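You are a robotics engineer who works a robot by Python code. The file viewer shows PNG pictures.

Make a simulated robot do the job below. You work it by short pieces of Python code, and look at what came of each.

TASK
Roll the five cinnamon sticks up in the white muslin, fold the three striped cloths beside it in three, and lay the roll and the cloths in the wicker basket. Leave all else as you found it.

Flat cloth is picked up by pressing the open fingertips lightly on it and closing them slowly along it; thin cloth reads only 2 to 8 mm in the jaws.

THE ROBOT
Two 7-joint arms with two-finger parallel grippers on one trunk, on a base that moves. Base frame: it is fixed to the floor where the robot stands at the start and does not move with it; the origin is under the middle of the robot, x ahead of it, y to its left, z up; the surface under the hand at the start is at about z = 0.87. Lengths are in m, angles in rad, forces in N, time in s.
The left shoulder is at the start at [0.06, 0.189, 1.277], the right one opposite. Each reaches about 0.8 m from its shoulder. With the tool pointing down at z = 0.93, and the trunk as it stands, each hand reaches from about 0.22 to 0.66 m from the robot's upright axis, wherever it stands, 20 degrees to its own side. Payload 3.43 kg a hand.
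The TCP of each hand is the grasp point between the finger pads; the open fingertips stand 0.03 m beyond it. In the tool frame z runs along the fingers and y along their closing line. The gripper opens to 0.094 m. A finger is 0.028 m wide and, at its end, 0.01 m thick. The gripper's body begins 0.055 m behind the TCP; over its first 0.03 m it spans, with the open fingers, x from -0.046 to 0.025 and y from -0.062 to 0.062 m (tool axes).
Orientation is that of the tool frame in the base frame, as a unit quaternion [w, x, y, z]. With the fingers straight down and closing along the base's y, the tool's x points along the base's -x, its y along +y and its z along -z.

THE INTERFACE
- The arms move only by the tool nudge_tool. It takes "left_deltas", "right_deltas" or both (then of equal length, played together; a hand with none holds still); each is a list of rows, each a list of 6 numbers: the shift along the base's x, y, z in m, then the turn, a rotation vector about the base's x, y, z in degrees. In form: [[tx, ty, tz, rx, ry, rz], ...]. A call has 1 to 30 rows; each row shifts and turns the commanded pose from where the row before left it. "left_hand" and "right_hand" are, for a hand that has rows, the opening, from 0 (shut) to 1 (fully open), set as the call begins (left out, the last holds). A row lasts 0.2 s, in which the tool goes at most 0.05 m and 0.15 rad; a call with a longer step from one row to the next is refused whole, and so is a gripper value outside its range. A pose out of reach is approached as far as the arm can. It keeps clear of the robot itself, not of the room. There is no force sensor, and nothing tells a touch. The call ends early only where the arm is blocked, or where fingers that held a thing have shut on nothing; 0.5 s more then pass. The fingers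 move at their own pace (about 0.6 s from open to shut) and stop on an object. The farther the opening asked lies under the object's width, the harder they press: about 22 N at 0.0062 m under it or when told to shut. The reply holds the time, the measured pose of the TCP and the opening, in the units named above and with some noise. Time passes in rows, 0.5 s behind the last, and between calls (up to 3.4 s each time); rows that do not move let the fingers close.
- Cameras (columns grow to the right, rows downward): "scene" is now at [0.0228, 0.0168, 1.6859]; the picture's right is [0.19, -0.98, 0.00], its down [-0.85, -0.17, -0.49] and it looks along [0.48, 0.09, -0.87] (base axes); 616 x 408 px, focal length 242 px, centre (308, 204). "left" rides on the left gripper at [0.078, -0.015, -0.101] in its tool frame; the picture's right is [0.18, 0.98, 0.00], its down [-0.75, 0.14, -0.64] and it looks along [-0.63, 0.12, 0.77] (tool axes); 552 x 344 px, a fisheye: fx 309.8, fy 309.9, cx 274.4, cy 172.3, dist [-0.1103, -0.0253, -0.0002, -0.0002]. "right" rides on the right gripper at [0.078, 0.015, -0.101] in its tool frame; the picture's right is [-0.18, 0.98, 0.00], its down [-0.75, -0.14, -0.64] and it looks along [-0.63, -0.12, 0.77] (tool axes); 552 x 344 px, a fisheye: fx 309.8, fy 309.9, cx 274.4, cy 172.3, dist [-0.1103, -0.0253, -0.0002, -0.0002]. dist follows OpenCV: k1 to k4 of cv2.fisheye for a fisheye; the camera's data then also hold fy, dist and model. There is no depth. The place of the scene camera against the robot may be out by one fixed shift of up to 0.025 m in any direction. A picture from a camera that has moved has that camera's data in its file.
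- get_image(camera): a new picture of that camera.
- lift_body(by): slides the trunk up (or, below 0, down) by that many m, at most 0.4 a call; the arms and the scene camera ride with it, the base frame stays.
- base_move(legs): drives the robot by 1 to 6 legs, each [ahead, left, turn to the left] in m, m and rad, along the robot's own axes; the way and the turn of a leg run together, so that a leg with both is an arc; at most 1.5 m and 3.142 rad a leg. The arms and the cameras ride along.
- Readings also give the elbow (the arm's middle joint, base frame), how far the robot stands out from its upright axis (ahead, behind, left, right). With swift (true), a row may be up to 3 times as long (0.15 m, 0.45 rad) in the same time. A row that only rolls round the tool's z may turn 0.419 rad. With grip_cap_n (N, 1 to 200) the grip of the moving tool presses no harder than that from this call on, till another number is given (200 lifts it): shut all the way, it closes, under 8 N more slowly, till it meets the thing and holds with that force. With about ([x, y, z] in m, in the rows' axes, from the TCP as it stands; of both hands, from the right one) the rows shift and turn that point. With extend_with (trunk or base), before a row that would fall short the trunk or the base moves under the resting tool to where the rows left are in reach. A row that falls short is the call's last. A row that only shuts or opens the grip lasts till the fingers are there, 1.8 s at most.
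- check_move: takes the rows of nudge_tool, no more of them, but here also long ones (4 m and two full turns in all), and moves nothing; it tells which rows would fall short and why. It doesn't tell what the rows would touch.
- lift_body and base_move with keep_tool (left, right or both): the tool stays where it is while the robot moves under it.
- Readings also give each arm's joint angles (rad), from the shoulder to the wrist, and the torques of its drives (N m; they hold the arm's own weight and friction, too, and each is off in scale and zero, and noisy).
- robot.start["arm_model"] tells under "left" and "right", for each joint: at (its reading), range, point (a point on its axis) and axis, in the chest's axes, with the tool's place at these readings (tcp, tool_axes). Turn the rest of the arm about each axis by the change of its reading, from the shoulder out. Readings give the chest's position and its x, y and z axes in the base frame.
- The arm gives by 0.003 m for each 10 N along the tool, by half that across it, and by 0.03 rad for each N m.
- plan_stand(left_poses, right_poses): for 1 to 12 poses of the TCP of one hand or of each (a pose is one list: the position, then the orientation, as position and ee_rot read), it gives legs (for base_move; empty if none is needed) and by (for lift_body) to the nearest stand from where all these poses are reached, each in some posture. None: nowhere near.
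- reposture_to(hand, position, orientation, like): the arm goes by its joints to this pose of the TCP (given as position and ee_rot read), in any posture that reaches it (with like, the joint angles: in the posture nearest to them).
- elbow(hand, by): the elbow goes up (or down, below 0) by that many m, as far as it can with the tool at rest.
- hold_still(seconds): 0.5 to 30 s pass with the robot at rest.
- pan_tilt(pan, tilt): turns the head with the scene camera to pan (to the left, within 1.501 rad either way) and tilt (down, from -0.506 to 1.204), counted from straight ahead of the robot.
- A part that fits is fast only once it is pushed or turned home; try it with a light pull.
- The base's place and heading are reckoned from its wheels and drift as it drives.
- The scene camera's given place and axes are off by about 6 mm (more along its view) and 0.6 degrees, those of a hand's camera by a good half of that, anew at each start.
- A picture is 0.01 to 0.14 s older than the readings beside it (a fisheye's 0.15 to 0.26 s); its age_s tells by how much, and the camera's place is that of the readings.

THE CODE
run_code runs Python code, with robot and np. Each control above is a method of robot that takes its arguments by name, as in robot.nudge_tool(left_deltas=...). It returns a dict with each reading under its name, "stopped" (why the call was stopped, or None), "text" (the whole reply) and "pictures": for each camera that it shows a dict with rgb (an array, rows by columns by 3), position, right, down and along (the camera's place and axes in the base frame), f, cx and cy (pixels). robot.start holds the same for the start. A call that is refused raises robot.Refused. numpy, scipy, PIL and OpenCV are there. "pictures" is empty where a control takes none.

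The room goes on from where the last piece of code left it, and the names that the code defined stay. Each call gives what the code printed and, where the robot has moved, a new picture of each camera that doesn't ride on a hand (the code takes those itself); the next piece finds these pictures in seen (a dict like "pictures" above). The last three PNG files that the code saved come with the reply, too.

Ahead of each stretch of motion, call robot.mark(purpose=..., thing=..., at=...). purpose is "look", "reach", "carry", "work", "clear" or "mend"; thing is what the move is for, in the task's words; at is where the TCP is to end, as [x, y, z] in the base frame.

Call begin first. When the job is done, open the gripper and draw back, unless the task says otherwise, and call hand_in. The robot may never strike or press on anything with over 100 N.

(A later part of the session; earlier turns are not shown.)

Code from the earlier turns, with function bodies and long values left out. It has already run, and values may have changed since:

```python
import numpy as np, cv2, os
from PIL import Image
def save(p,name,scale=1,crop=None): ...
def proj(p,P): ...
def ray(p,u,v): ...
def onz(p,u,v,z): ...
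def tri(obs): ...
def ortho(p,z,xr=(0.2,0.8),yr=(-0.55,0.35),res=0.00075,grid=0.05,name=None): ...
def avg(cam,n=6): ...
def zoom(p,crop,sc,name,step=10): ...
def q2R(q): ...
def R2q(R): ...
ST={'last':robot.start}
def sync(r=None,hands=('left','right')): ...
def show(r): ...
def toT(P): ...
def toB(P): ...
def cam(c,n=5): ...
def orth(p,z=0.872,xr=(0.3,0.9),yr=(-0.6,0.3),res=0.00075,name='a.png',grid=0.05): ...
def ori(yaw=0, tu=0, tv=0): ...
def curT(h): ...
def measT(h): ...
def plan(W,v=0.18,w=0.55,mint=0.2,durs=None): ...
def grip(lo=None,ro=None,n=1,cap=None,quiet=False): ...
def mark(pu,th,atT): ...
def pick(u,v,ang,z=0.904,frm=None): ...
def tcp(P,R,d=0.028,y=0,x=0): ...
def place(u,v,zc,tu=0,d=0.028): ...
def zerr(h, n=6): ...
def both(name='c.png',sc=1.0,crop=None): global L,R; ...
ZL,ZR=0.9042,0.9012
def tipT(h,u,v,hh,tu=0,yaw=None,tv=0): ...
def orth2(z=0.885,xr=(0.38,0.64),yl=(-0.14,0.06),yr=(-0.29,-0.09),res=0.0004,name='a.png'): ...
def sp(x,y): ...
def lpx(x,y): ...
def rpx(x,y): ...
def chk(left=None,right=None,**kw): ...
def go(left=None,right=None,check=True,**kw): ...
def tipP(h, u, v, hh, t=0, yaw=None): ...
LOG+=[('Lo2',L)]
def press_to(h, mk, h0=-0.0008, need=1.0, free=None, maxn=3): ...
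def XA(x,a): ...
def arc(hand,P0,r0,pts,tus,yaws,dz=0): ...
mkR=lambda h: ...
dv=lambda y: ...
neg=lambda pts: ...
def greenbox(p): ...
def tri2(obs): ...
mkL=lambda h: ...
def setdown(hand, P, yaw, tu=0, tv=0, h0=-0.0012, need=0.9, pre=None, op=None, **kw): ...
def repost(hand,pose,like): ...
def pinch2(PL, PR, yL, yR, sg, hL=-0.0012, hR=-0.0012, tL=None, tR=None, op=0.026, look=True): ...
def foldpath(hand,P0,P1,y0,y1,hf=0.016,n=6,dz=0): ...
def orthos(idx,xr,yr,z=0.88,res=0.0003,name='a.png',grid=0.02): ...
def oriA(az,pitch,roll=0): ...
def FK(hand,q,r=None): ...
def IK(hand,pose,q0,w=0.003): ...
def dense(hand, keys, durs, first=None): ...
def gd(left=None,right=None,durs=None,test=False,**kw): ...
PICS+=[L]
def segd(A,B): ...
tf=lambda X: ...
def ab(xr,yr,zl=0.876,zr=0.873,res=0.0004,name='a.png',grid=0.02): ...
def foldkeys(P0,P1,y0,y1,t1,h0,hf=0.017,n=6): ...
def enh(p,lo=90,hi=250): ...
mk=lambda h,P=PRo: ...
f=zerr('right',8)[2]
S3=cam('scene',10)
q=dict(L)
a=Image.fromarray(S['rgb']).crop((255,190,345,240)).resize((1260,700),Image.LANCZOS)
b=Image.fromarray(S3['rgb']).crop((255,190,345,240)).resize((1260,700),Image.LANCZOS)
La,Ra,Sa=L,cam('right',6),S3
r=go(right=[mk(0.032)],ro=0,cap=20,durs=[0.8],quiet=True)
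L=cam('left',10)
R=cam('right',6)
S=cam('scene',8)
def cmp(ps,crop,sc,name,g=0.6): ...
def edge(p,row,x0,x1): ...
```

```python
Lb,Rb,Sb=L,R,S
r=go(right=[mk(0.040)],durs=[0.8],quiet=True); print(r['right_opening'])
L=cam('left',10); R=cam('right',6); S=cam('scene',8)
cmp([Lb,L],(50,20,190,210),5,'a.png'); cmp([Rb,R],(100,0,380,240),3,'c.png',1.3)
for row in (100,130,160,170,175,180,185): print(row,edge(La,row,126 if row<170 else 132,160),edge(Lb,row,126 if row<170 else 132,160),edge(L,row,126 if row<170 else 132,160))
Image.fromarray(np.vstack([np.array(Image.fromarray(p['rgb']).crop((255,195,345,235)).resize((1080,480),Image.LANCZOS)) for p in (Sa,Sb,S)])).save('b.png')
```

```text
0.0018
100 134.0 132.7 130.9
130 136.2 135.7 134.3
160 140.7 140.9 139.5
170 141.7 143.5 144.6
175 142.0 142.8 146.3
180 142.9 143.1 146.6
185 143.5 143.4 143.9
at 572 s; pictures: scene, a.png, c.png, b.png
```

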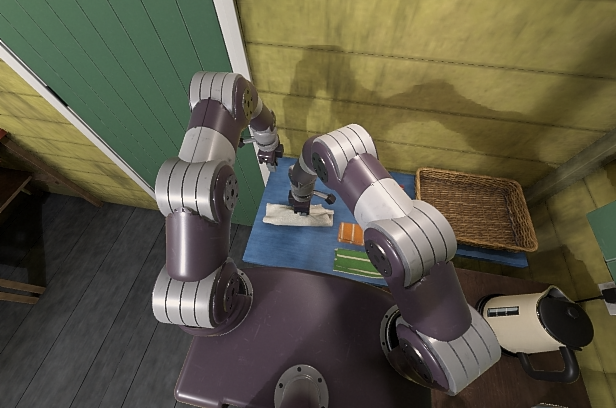

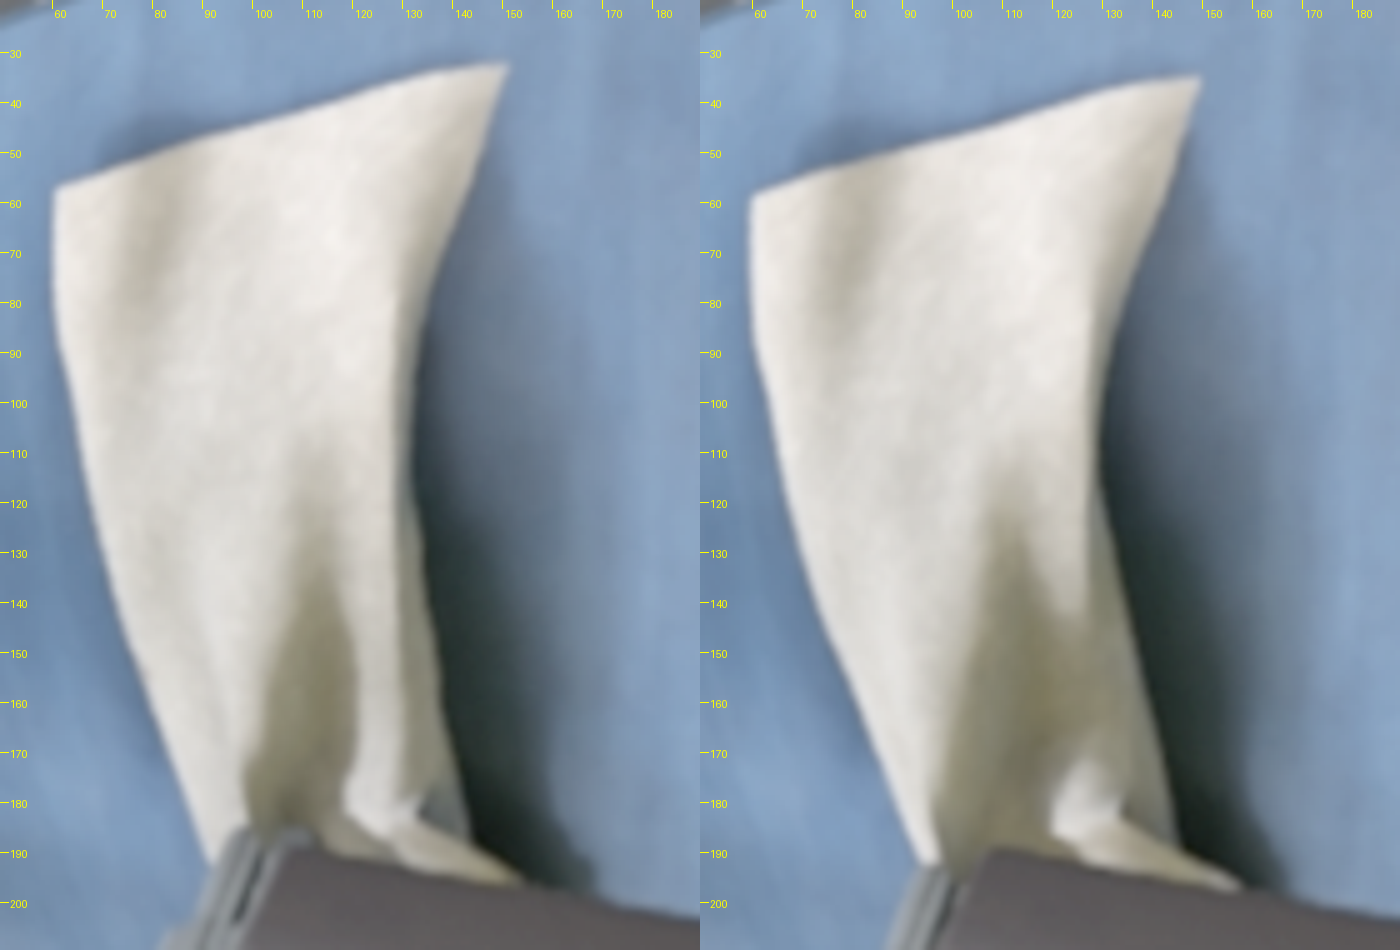

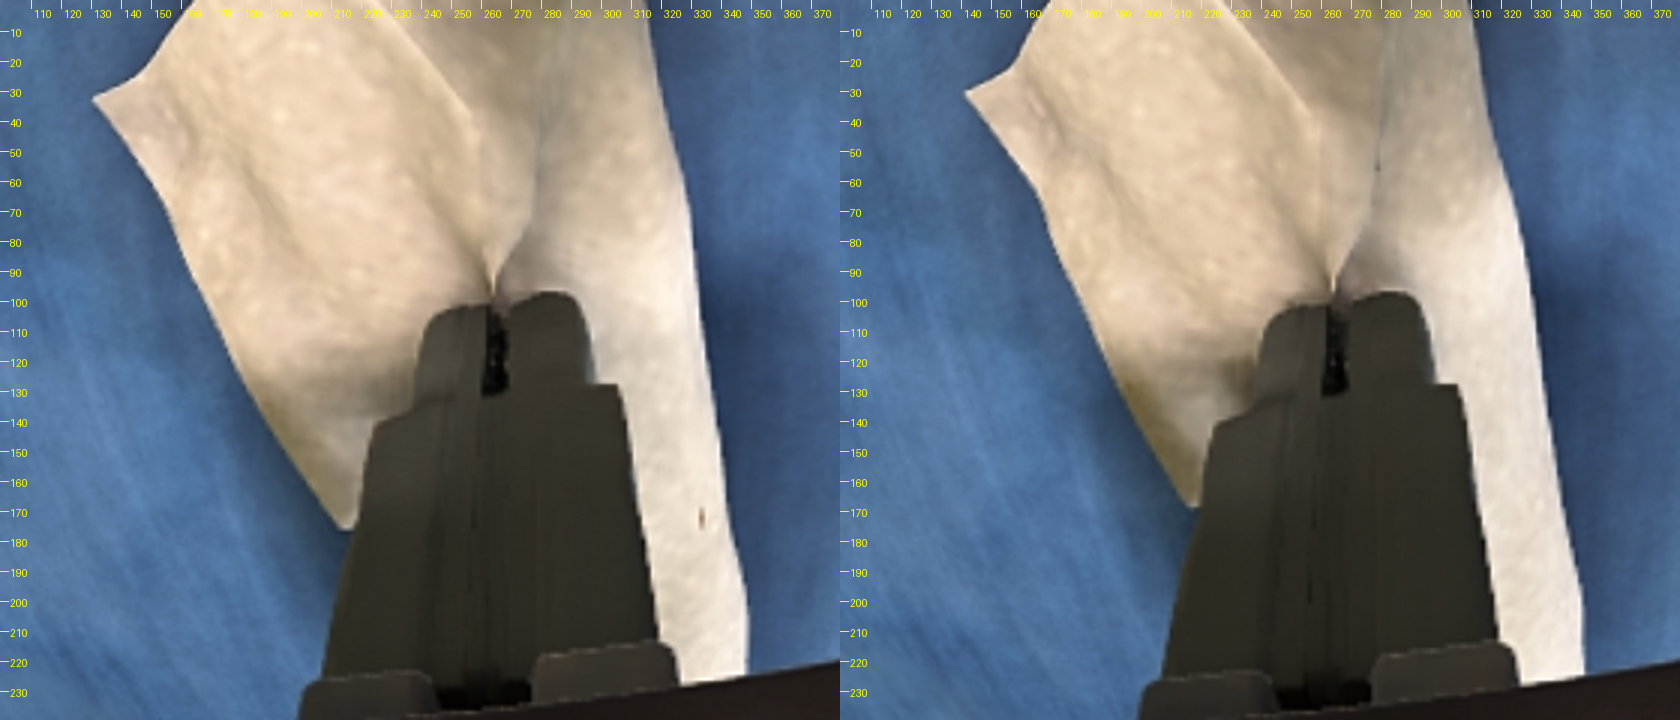

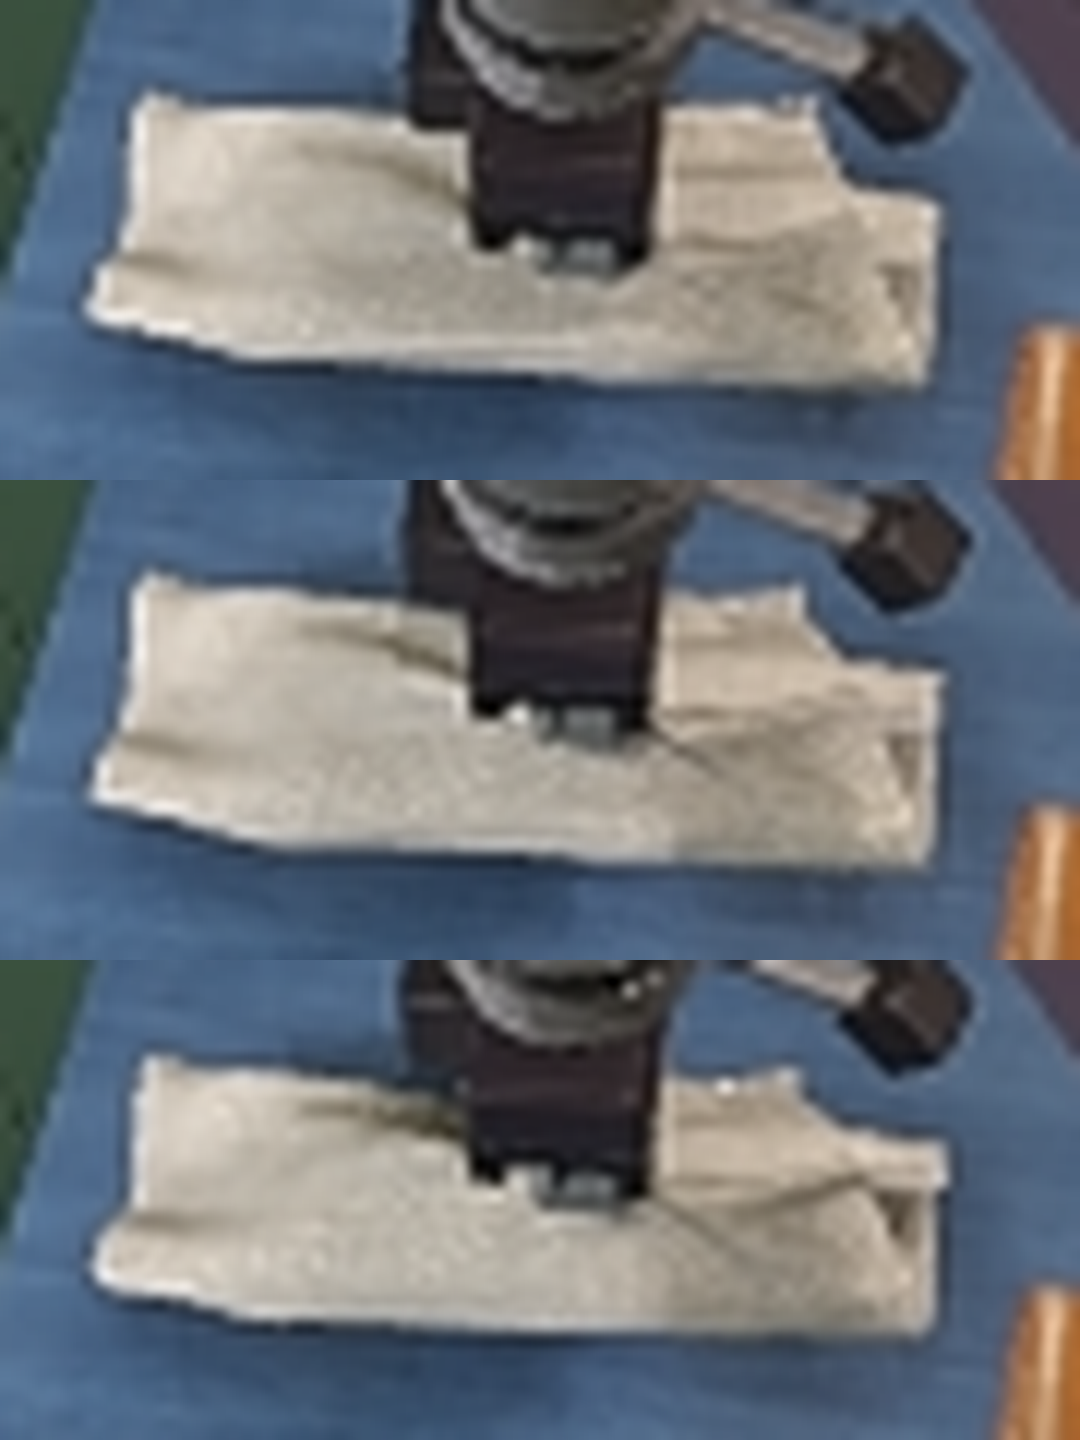

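```python
import linecache, re
orthos([5,3],(0.40,0.62),(0.05,0.26),z=0.88,res=0.00028,name='a.png',grid=0.01)
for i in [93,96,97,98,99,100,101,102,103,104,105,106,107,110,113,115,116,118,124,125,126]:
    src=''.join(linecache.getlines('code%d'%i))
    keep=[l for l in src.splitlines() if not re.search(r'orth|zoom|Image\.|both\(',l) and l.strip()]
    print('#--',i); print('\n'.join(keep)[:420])
print([ (x[0]) for x in LOG if isinstance(x,tuple)])
```

```text
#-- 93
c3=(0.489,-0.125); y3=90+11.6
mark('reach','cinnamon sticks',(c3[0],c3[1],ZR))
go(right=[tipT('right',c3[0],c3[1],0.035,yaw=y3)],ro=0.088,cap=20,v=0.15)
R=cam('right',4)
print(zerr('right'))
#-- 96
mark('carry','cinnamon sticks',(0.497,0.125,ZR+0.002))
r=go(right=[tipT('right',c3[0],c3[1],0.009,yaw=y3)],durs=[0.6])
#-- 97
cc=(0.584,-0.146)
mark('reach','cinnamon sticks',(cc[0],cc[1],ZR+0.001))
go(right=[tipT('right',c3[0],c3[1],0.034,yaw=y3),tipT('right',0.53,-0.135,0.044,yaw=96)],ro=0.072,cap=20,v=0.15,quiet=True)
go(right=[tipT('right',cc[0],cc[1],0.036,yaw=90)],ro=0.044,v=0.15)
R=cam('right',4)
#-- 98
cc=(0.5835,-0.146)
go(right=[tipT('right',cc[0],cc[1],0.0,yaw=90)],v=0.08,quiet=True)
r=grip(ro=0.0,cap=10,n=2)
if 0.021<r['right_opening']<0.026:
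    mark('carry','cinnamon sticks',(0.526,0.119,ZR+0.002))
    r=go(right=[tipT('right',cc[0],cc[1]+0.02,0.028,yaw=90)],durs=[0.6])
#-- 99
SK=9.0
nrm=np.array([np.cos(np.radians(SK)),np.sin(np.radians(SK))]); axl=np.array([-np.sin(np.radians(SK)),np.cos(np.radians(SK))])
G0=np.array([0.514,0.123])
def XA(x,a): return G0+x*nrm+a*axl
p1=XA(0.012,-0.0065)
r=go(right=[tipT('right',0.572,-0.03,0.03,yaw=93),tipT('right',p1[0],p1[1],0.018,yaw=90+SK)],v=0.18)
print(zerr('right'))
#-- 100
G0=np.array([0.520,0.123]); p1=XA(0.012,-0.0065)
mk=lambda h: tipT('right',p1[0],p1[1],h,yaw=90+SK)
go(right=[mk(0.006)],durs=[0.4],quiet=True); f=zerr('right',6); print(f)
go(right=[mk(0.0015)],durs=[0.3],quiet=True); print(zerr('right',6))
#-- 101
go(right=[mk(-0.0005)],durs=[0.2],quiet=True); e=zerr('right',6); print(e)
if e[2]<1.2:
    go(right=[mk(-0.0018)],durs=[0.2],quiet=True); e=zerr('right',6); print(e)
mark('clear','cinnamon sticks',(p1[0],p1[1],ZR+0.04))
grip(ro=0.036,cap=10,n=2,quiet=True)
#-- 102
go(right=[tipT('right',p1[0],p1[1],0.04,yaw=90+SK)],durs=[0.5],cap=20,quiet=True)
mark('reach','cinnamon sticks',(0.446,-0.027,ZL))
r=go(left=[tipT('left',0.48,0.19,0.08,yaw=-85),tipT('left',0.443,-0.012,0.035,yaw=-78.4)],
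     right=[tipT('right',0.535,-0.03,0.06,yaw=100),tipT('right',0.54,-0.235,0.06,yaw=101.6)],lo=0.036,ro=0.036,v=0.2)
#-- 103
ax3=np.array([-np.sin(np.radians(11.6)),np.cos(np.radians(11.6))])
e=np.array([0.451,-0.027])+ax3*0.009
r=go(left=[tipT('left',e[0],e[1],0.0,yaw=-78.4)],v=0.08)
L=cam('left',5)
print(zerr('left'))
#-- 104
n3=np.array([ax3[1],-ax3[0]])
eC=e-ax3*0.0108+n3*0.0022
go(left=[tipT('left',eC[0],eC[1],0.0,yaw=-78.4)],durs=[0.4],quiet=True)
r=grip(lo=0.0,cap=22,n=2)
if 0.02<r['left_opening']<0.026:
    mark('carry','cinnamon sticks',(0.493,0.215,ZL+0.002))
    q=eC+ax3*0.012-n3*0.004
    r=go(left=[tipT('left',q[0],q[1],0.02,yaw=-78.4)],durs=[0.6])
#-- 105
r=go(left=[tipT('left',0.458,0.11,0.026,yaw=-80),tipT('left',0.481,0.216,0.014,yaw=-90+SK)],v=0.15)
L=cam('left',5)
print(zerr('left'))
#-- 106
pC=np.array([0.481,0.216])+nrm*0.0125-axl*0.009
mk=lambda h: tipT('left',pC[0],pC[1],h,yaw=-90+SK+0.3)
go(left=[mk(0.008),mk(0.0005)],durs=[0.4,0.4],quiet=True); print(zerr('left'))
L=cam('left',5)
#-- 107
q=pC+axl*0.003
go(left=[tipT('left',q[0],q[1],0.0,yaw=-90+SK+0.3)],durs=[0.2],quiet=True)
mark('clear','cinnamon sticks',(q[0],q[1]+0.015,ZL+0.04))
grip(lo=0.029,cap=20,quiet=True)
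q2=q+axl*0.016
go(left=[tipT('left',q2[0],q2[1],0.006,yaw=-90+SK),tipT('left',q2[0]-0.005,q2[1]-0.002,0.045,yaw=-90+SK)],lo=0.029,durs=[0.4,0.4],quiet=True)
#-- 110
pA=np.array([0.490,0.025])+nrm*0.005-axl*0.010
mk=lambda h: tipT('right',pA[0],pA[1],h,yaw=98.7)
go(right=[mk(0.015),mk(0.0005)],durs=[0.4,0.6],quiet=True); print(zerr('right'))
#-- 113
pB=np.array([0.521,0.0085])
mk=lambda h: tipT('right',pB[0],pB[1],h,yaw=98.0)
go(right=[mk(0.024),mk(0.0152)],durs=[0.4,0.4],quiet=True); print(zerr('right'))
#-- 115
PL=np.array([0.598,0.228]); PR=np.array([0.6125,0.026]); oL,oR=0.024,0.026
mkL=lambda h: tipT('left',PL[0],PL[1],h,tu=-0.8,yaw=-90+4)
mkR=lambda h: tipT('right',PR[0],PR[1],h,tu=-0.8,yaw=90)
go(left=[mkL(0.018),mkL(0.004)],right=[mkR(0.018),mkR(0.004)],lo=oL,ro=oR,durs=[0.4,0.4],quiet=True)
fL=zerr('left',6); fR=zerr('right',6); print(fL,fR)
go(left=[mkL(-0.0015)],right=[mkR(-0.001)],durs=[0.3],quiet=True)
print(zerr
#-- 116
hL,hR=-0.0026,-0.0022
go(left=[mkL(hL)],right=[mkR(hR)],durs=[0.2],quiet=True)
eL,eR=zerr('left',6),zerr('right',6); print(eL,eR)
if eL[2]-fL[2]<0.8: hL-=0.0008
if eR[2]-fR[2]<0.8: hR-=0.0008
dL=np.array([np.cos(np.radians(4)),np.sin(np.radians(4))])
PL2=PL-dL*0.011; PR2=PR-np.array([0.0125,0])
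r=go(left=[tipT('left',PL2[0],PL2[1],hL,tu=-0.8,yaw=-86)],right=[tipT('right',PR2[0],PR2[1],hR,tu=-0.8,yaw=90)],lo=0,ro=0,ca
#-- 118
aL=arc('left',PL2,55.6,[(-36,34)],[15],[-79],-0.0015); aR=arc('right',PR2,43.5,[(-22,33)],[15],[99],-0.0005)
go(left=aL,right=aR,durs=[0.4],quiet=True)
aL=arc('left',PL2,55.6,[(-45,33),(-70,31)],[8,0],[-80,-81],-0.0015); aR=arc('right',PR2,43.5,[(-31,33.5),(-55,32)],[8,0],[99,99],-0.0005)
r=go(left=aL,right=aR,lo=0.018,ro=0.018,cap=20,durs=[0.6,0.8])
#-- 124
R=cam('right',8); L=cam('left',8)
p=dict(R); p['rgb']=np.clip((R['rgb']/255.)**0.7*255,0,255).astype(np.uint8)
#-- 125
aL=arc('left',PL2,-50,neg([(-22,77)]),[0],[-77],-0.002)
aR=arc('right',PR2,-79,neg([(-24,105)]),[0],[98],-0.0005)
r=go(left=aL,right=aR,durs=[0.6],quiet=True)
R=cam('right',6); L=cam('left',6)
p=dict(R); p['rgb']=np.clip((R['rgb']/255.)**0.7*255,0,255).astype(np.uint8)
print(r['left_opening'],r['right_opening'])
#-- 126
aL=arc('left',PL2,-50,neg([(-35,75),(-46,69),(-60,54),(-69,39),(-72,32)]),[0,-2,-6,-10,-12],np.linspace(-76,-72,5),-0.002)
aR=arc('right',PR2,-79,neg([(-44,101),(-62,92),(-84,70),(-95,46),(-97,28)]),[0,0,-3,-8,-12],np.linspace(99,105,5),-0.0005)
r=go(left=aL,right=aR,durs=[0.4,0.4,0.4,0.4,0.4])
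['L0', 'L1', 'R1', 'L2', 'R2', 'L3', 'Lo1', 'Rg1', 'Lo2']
at 572 s; pictures: a.png
```

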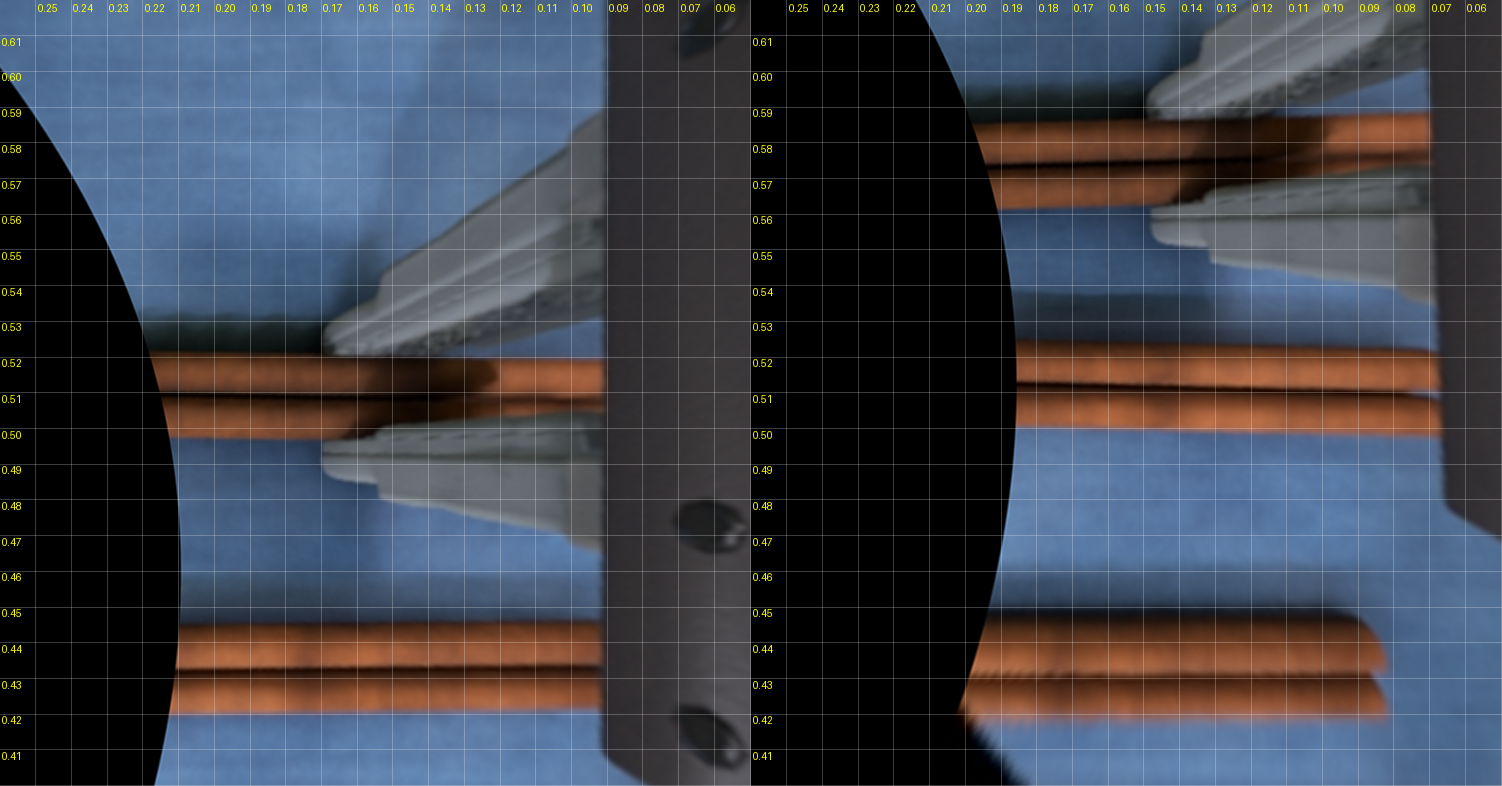

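```python
def look(p,X,half=0.05,out=420,g=0.6):
    c=proj(p,np.array(X)); d=np.linalg.norm(np.array(X)-p['position']); w=int(p['f']*half/d)
    if c[0]<0 or c[1]<-20 or c[1]>360: return np.zeros((out,out,3),np.uint8)
    im=Image.fromarray((255*(p['rgb']/255.)**g).astype(np.uint8)).crop((int(c[0])-w,int(c[1])-w,int(c[0])+w,int(c[1])+w)).resize((out,out),Image.BICUBIC)
    return np.array(im)
X=[0.53,0.015,0.885]
ims=[look(PICS[i],X) for i in (10,12,14,16,18,20,15,19)]
Image.fromarray(np.vstack([np.hstack(ims[:4]),np.hstack(ims[4:])])).save('a.png')
```

```text
at 572 s; pictures: a.png
```

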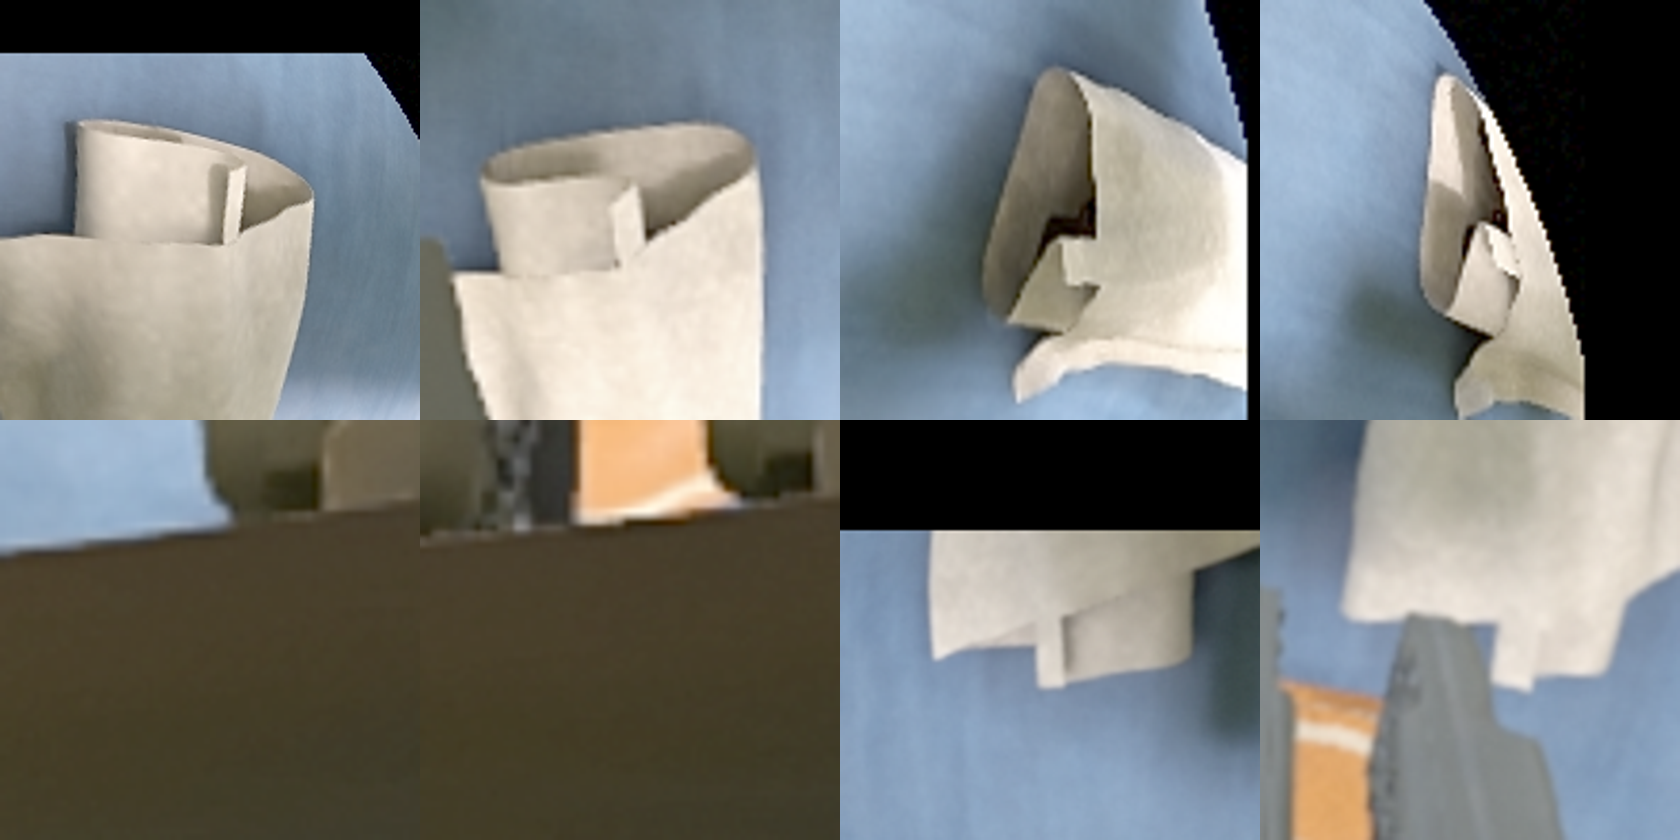

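```python
def gam(p,g=0.6):
    q=dict(p); q['rgb']=(255*(p['rgb']/255.)**g).astype(np.uint8); return q
ims=[np.array(orth(gam(PICS[i]),z=z,xr=(0.48,0.60),yr=(-0.03,0.07),res=0.0002,name=None,grid=0.01)) for z in (0.873,0.885) for i in (14,16,12)]
Image.fromarray(np.vstack([np.hstack(ims[:3]),np.hstack(ims[3:])])).save('a.png')
```

```text
at 572 s; pictures: a.png
```

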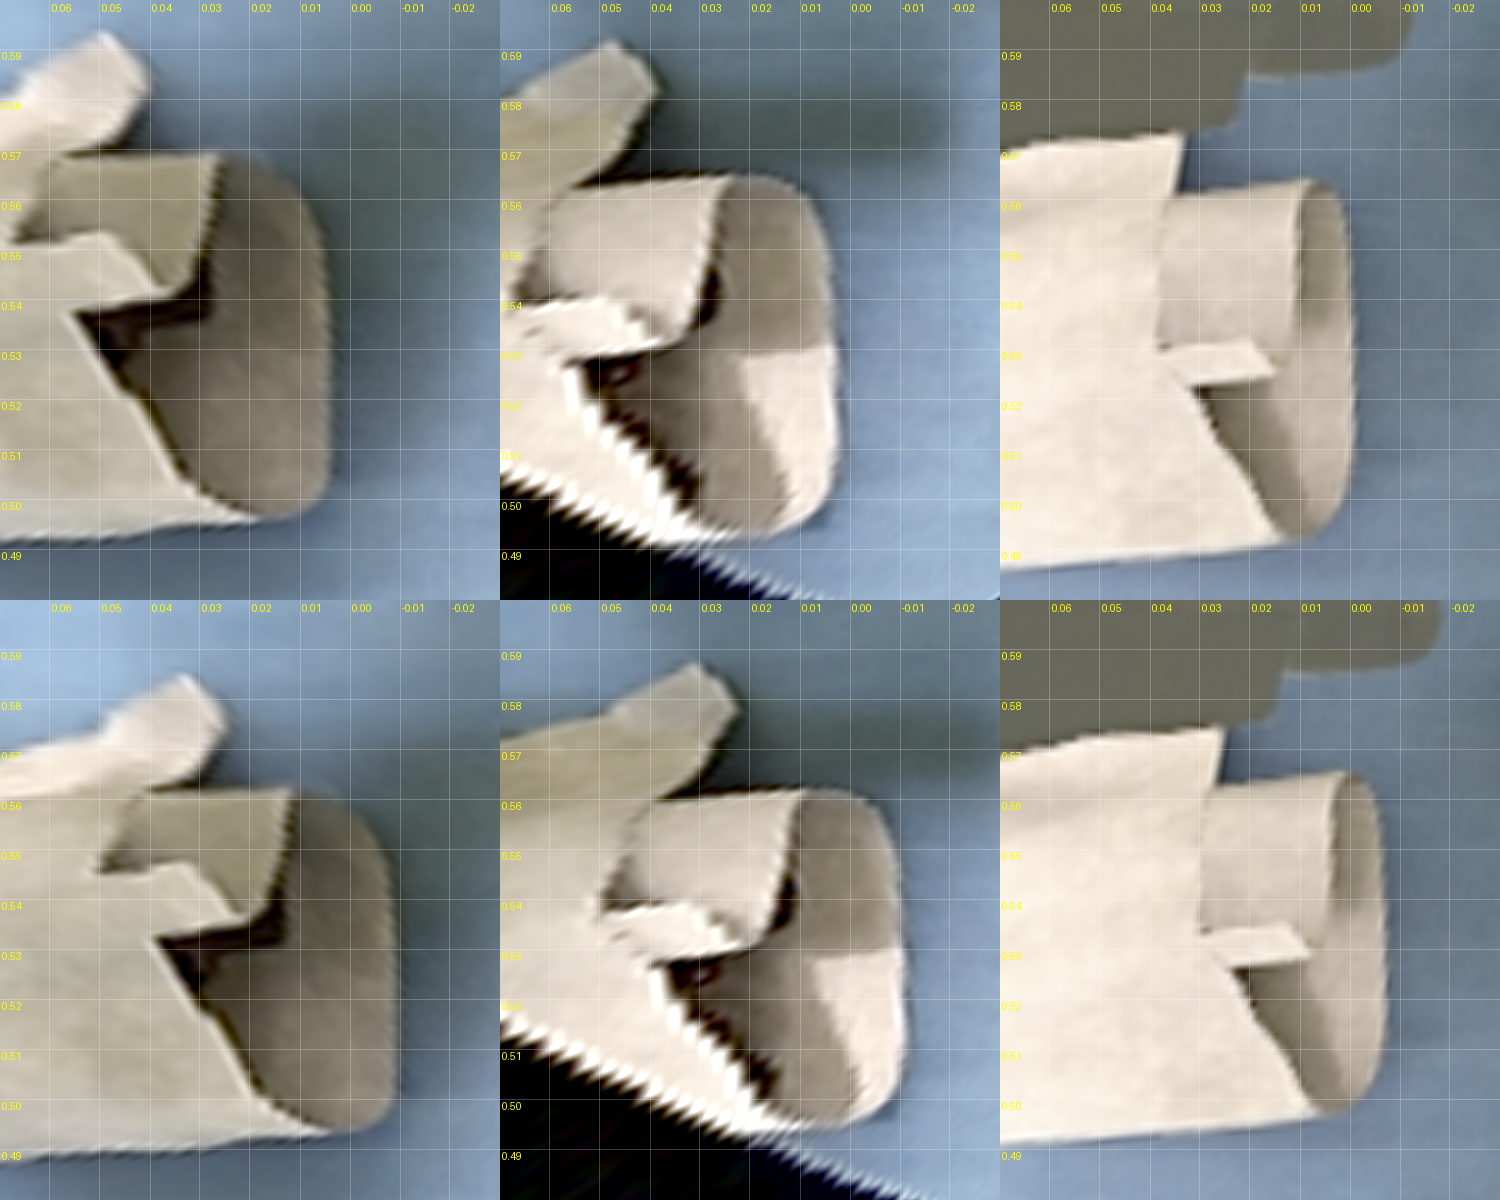

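```python
Lc,Rc,Sc=L,R,S
mark('mend','roll',[0.515,0.107,ZR+0.038])
r=go(right=[mk(0.038,np.array([0.515,0.107]))],durs=[0.8],quiet=True); print(r['right_opening'])
L=cam('left',10); R=cam('right',6); S=cam('scene',8)
cmp([Lc,L],(50,20,190,210),5,'a.png'); cmp([Rc,R],(100,0,380,240),3,'c.png',1.3)
Image.fromarray(np.vstack([np.array(Image.fromarray(p['rgb']).crop((255,195,345,235)).resize((1080,480),Image.LANCZOS)) for p in (Sc,S)])).save('b.png')
```

```text
0.0018
at 573 s; pictures: scene, a.png, c.png, b.png
```

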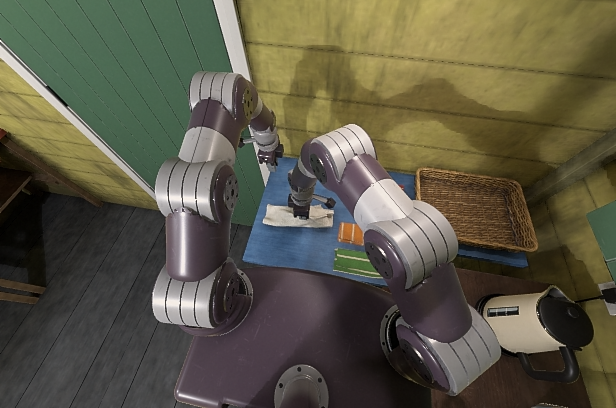

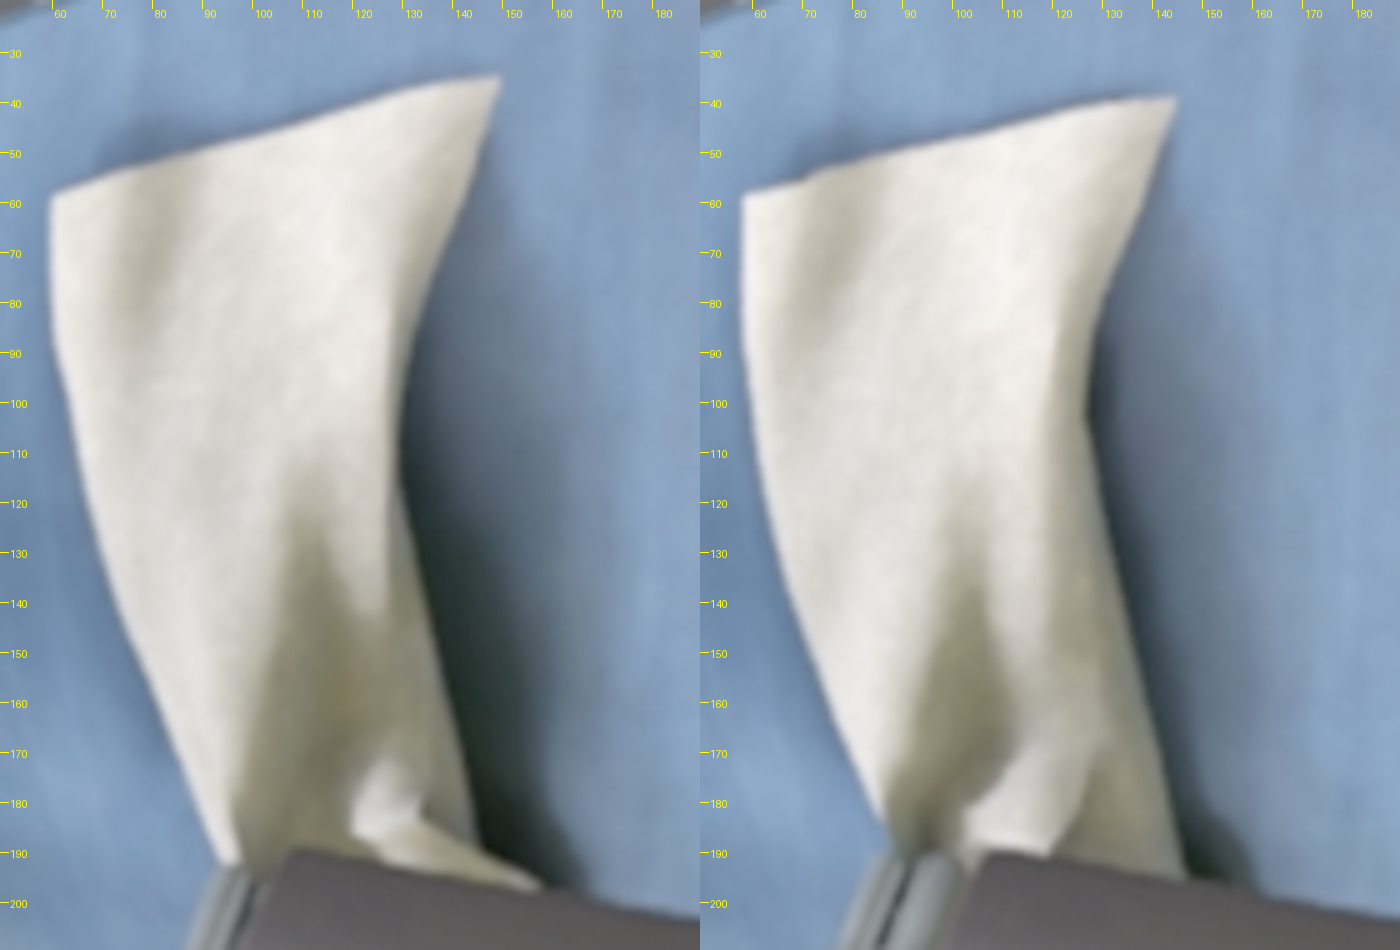

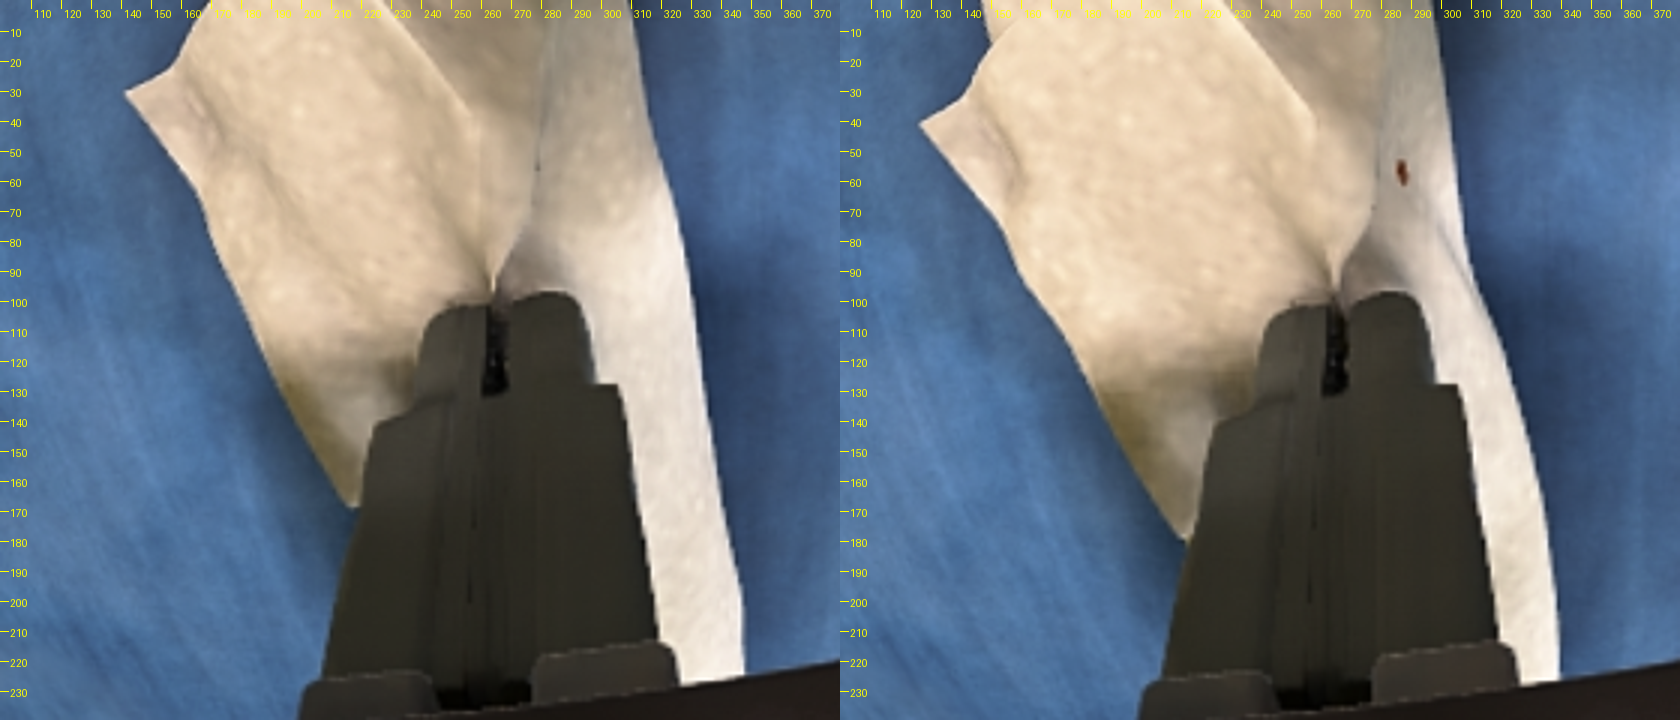

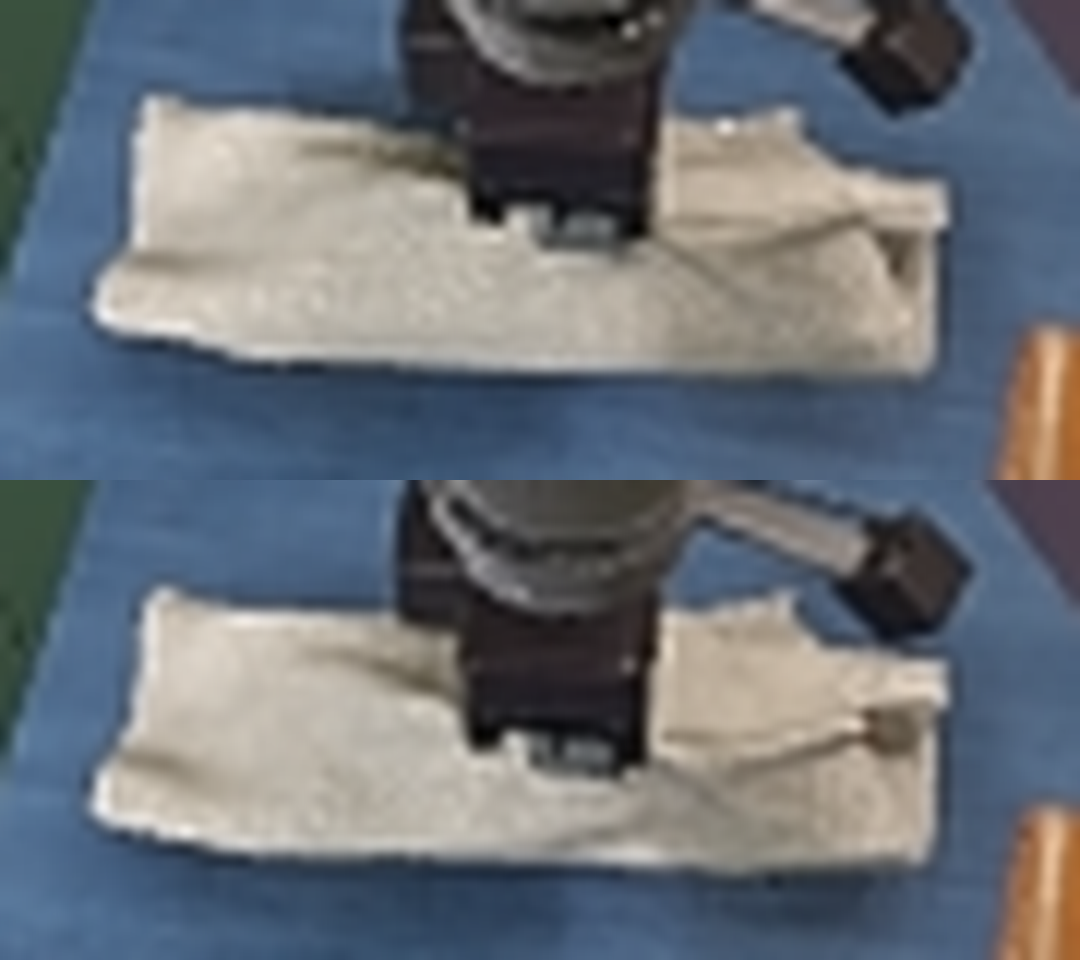

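```python
Ld,Rd,Sd=L,R,S
r=go(right=[mk(0.034,np.array([0.497,0.1055]))],durs=[1.0],quiet=True); print(r['right_opening'])
L=cam('left',10); R=cam('right',8); S=cam('scene',8)
cmp([Ld,L],(40,20,190,210),5,'b.png'); cmp([R],(60,0,380,240),4,'c.png',1.3)
a=np.array(orth(gam(R,1.5),z=0.896,xr=(0.46,0.60),yr=(0.02,0.20),res=0.0002,name=None,grid=0.01)); b=np.array(orth(gam(Rd,1.5),z=0.896,xr=(0.46,0.60),yr=(0.02,0.20),res=0.0002,name=None,grid=0.01))
Image.fromarray(np.hstack([b,a])).save('a.png')
```

```text
0.0018
at 575 s; pictures: scene, b.png, c.png, a.png
```

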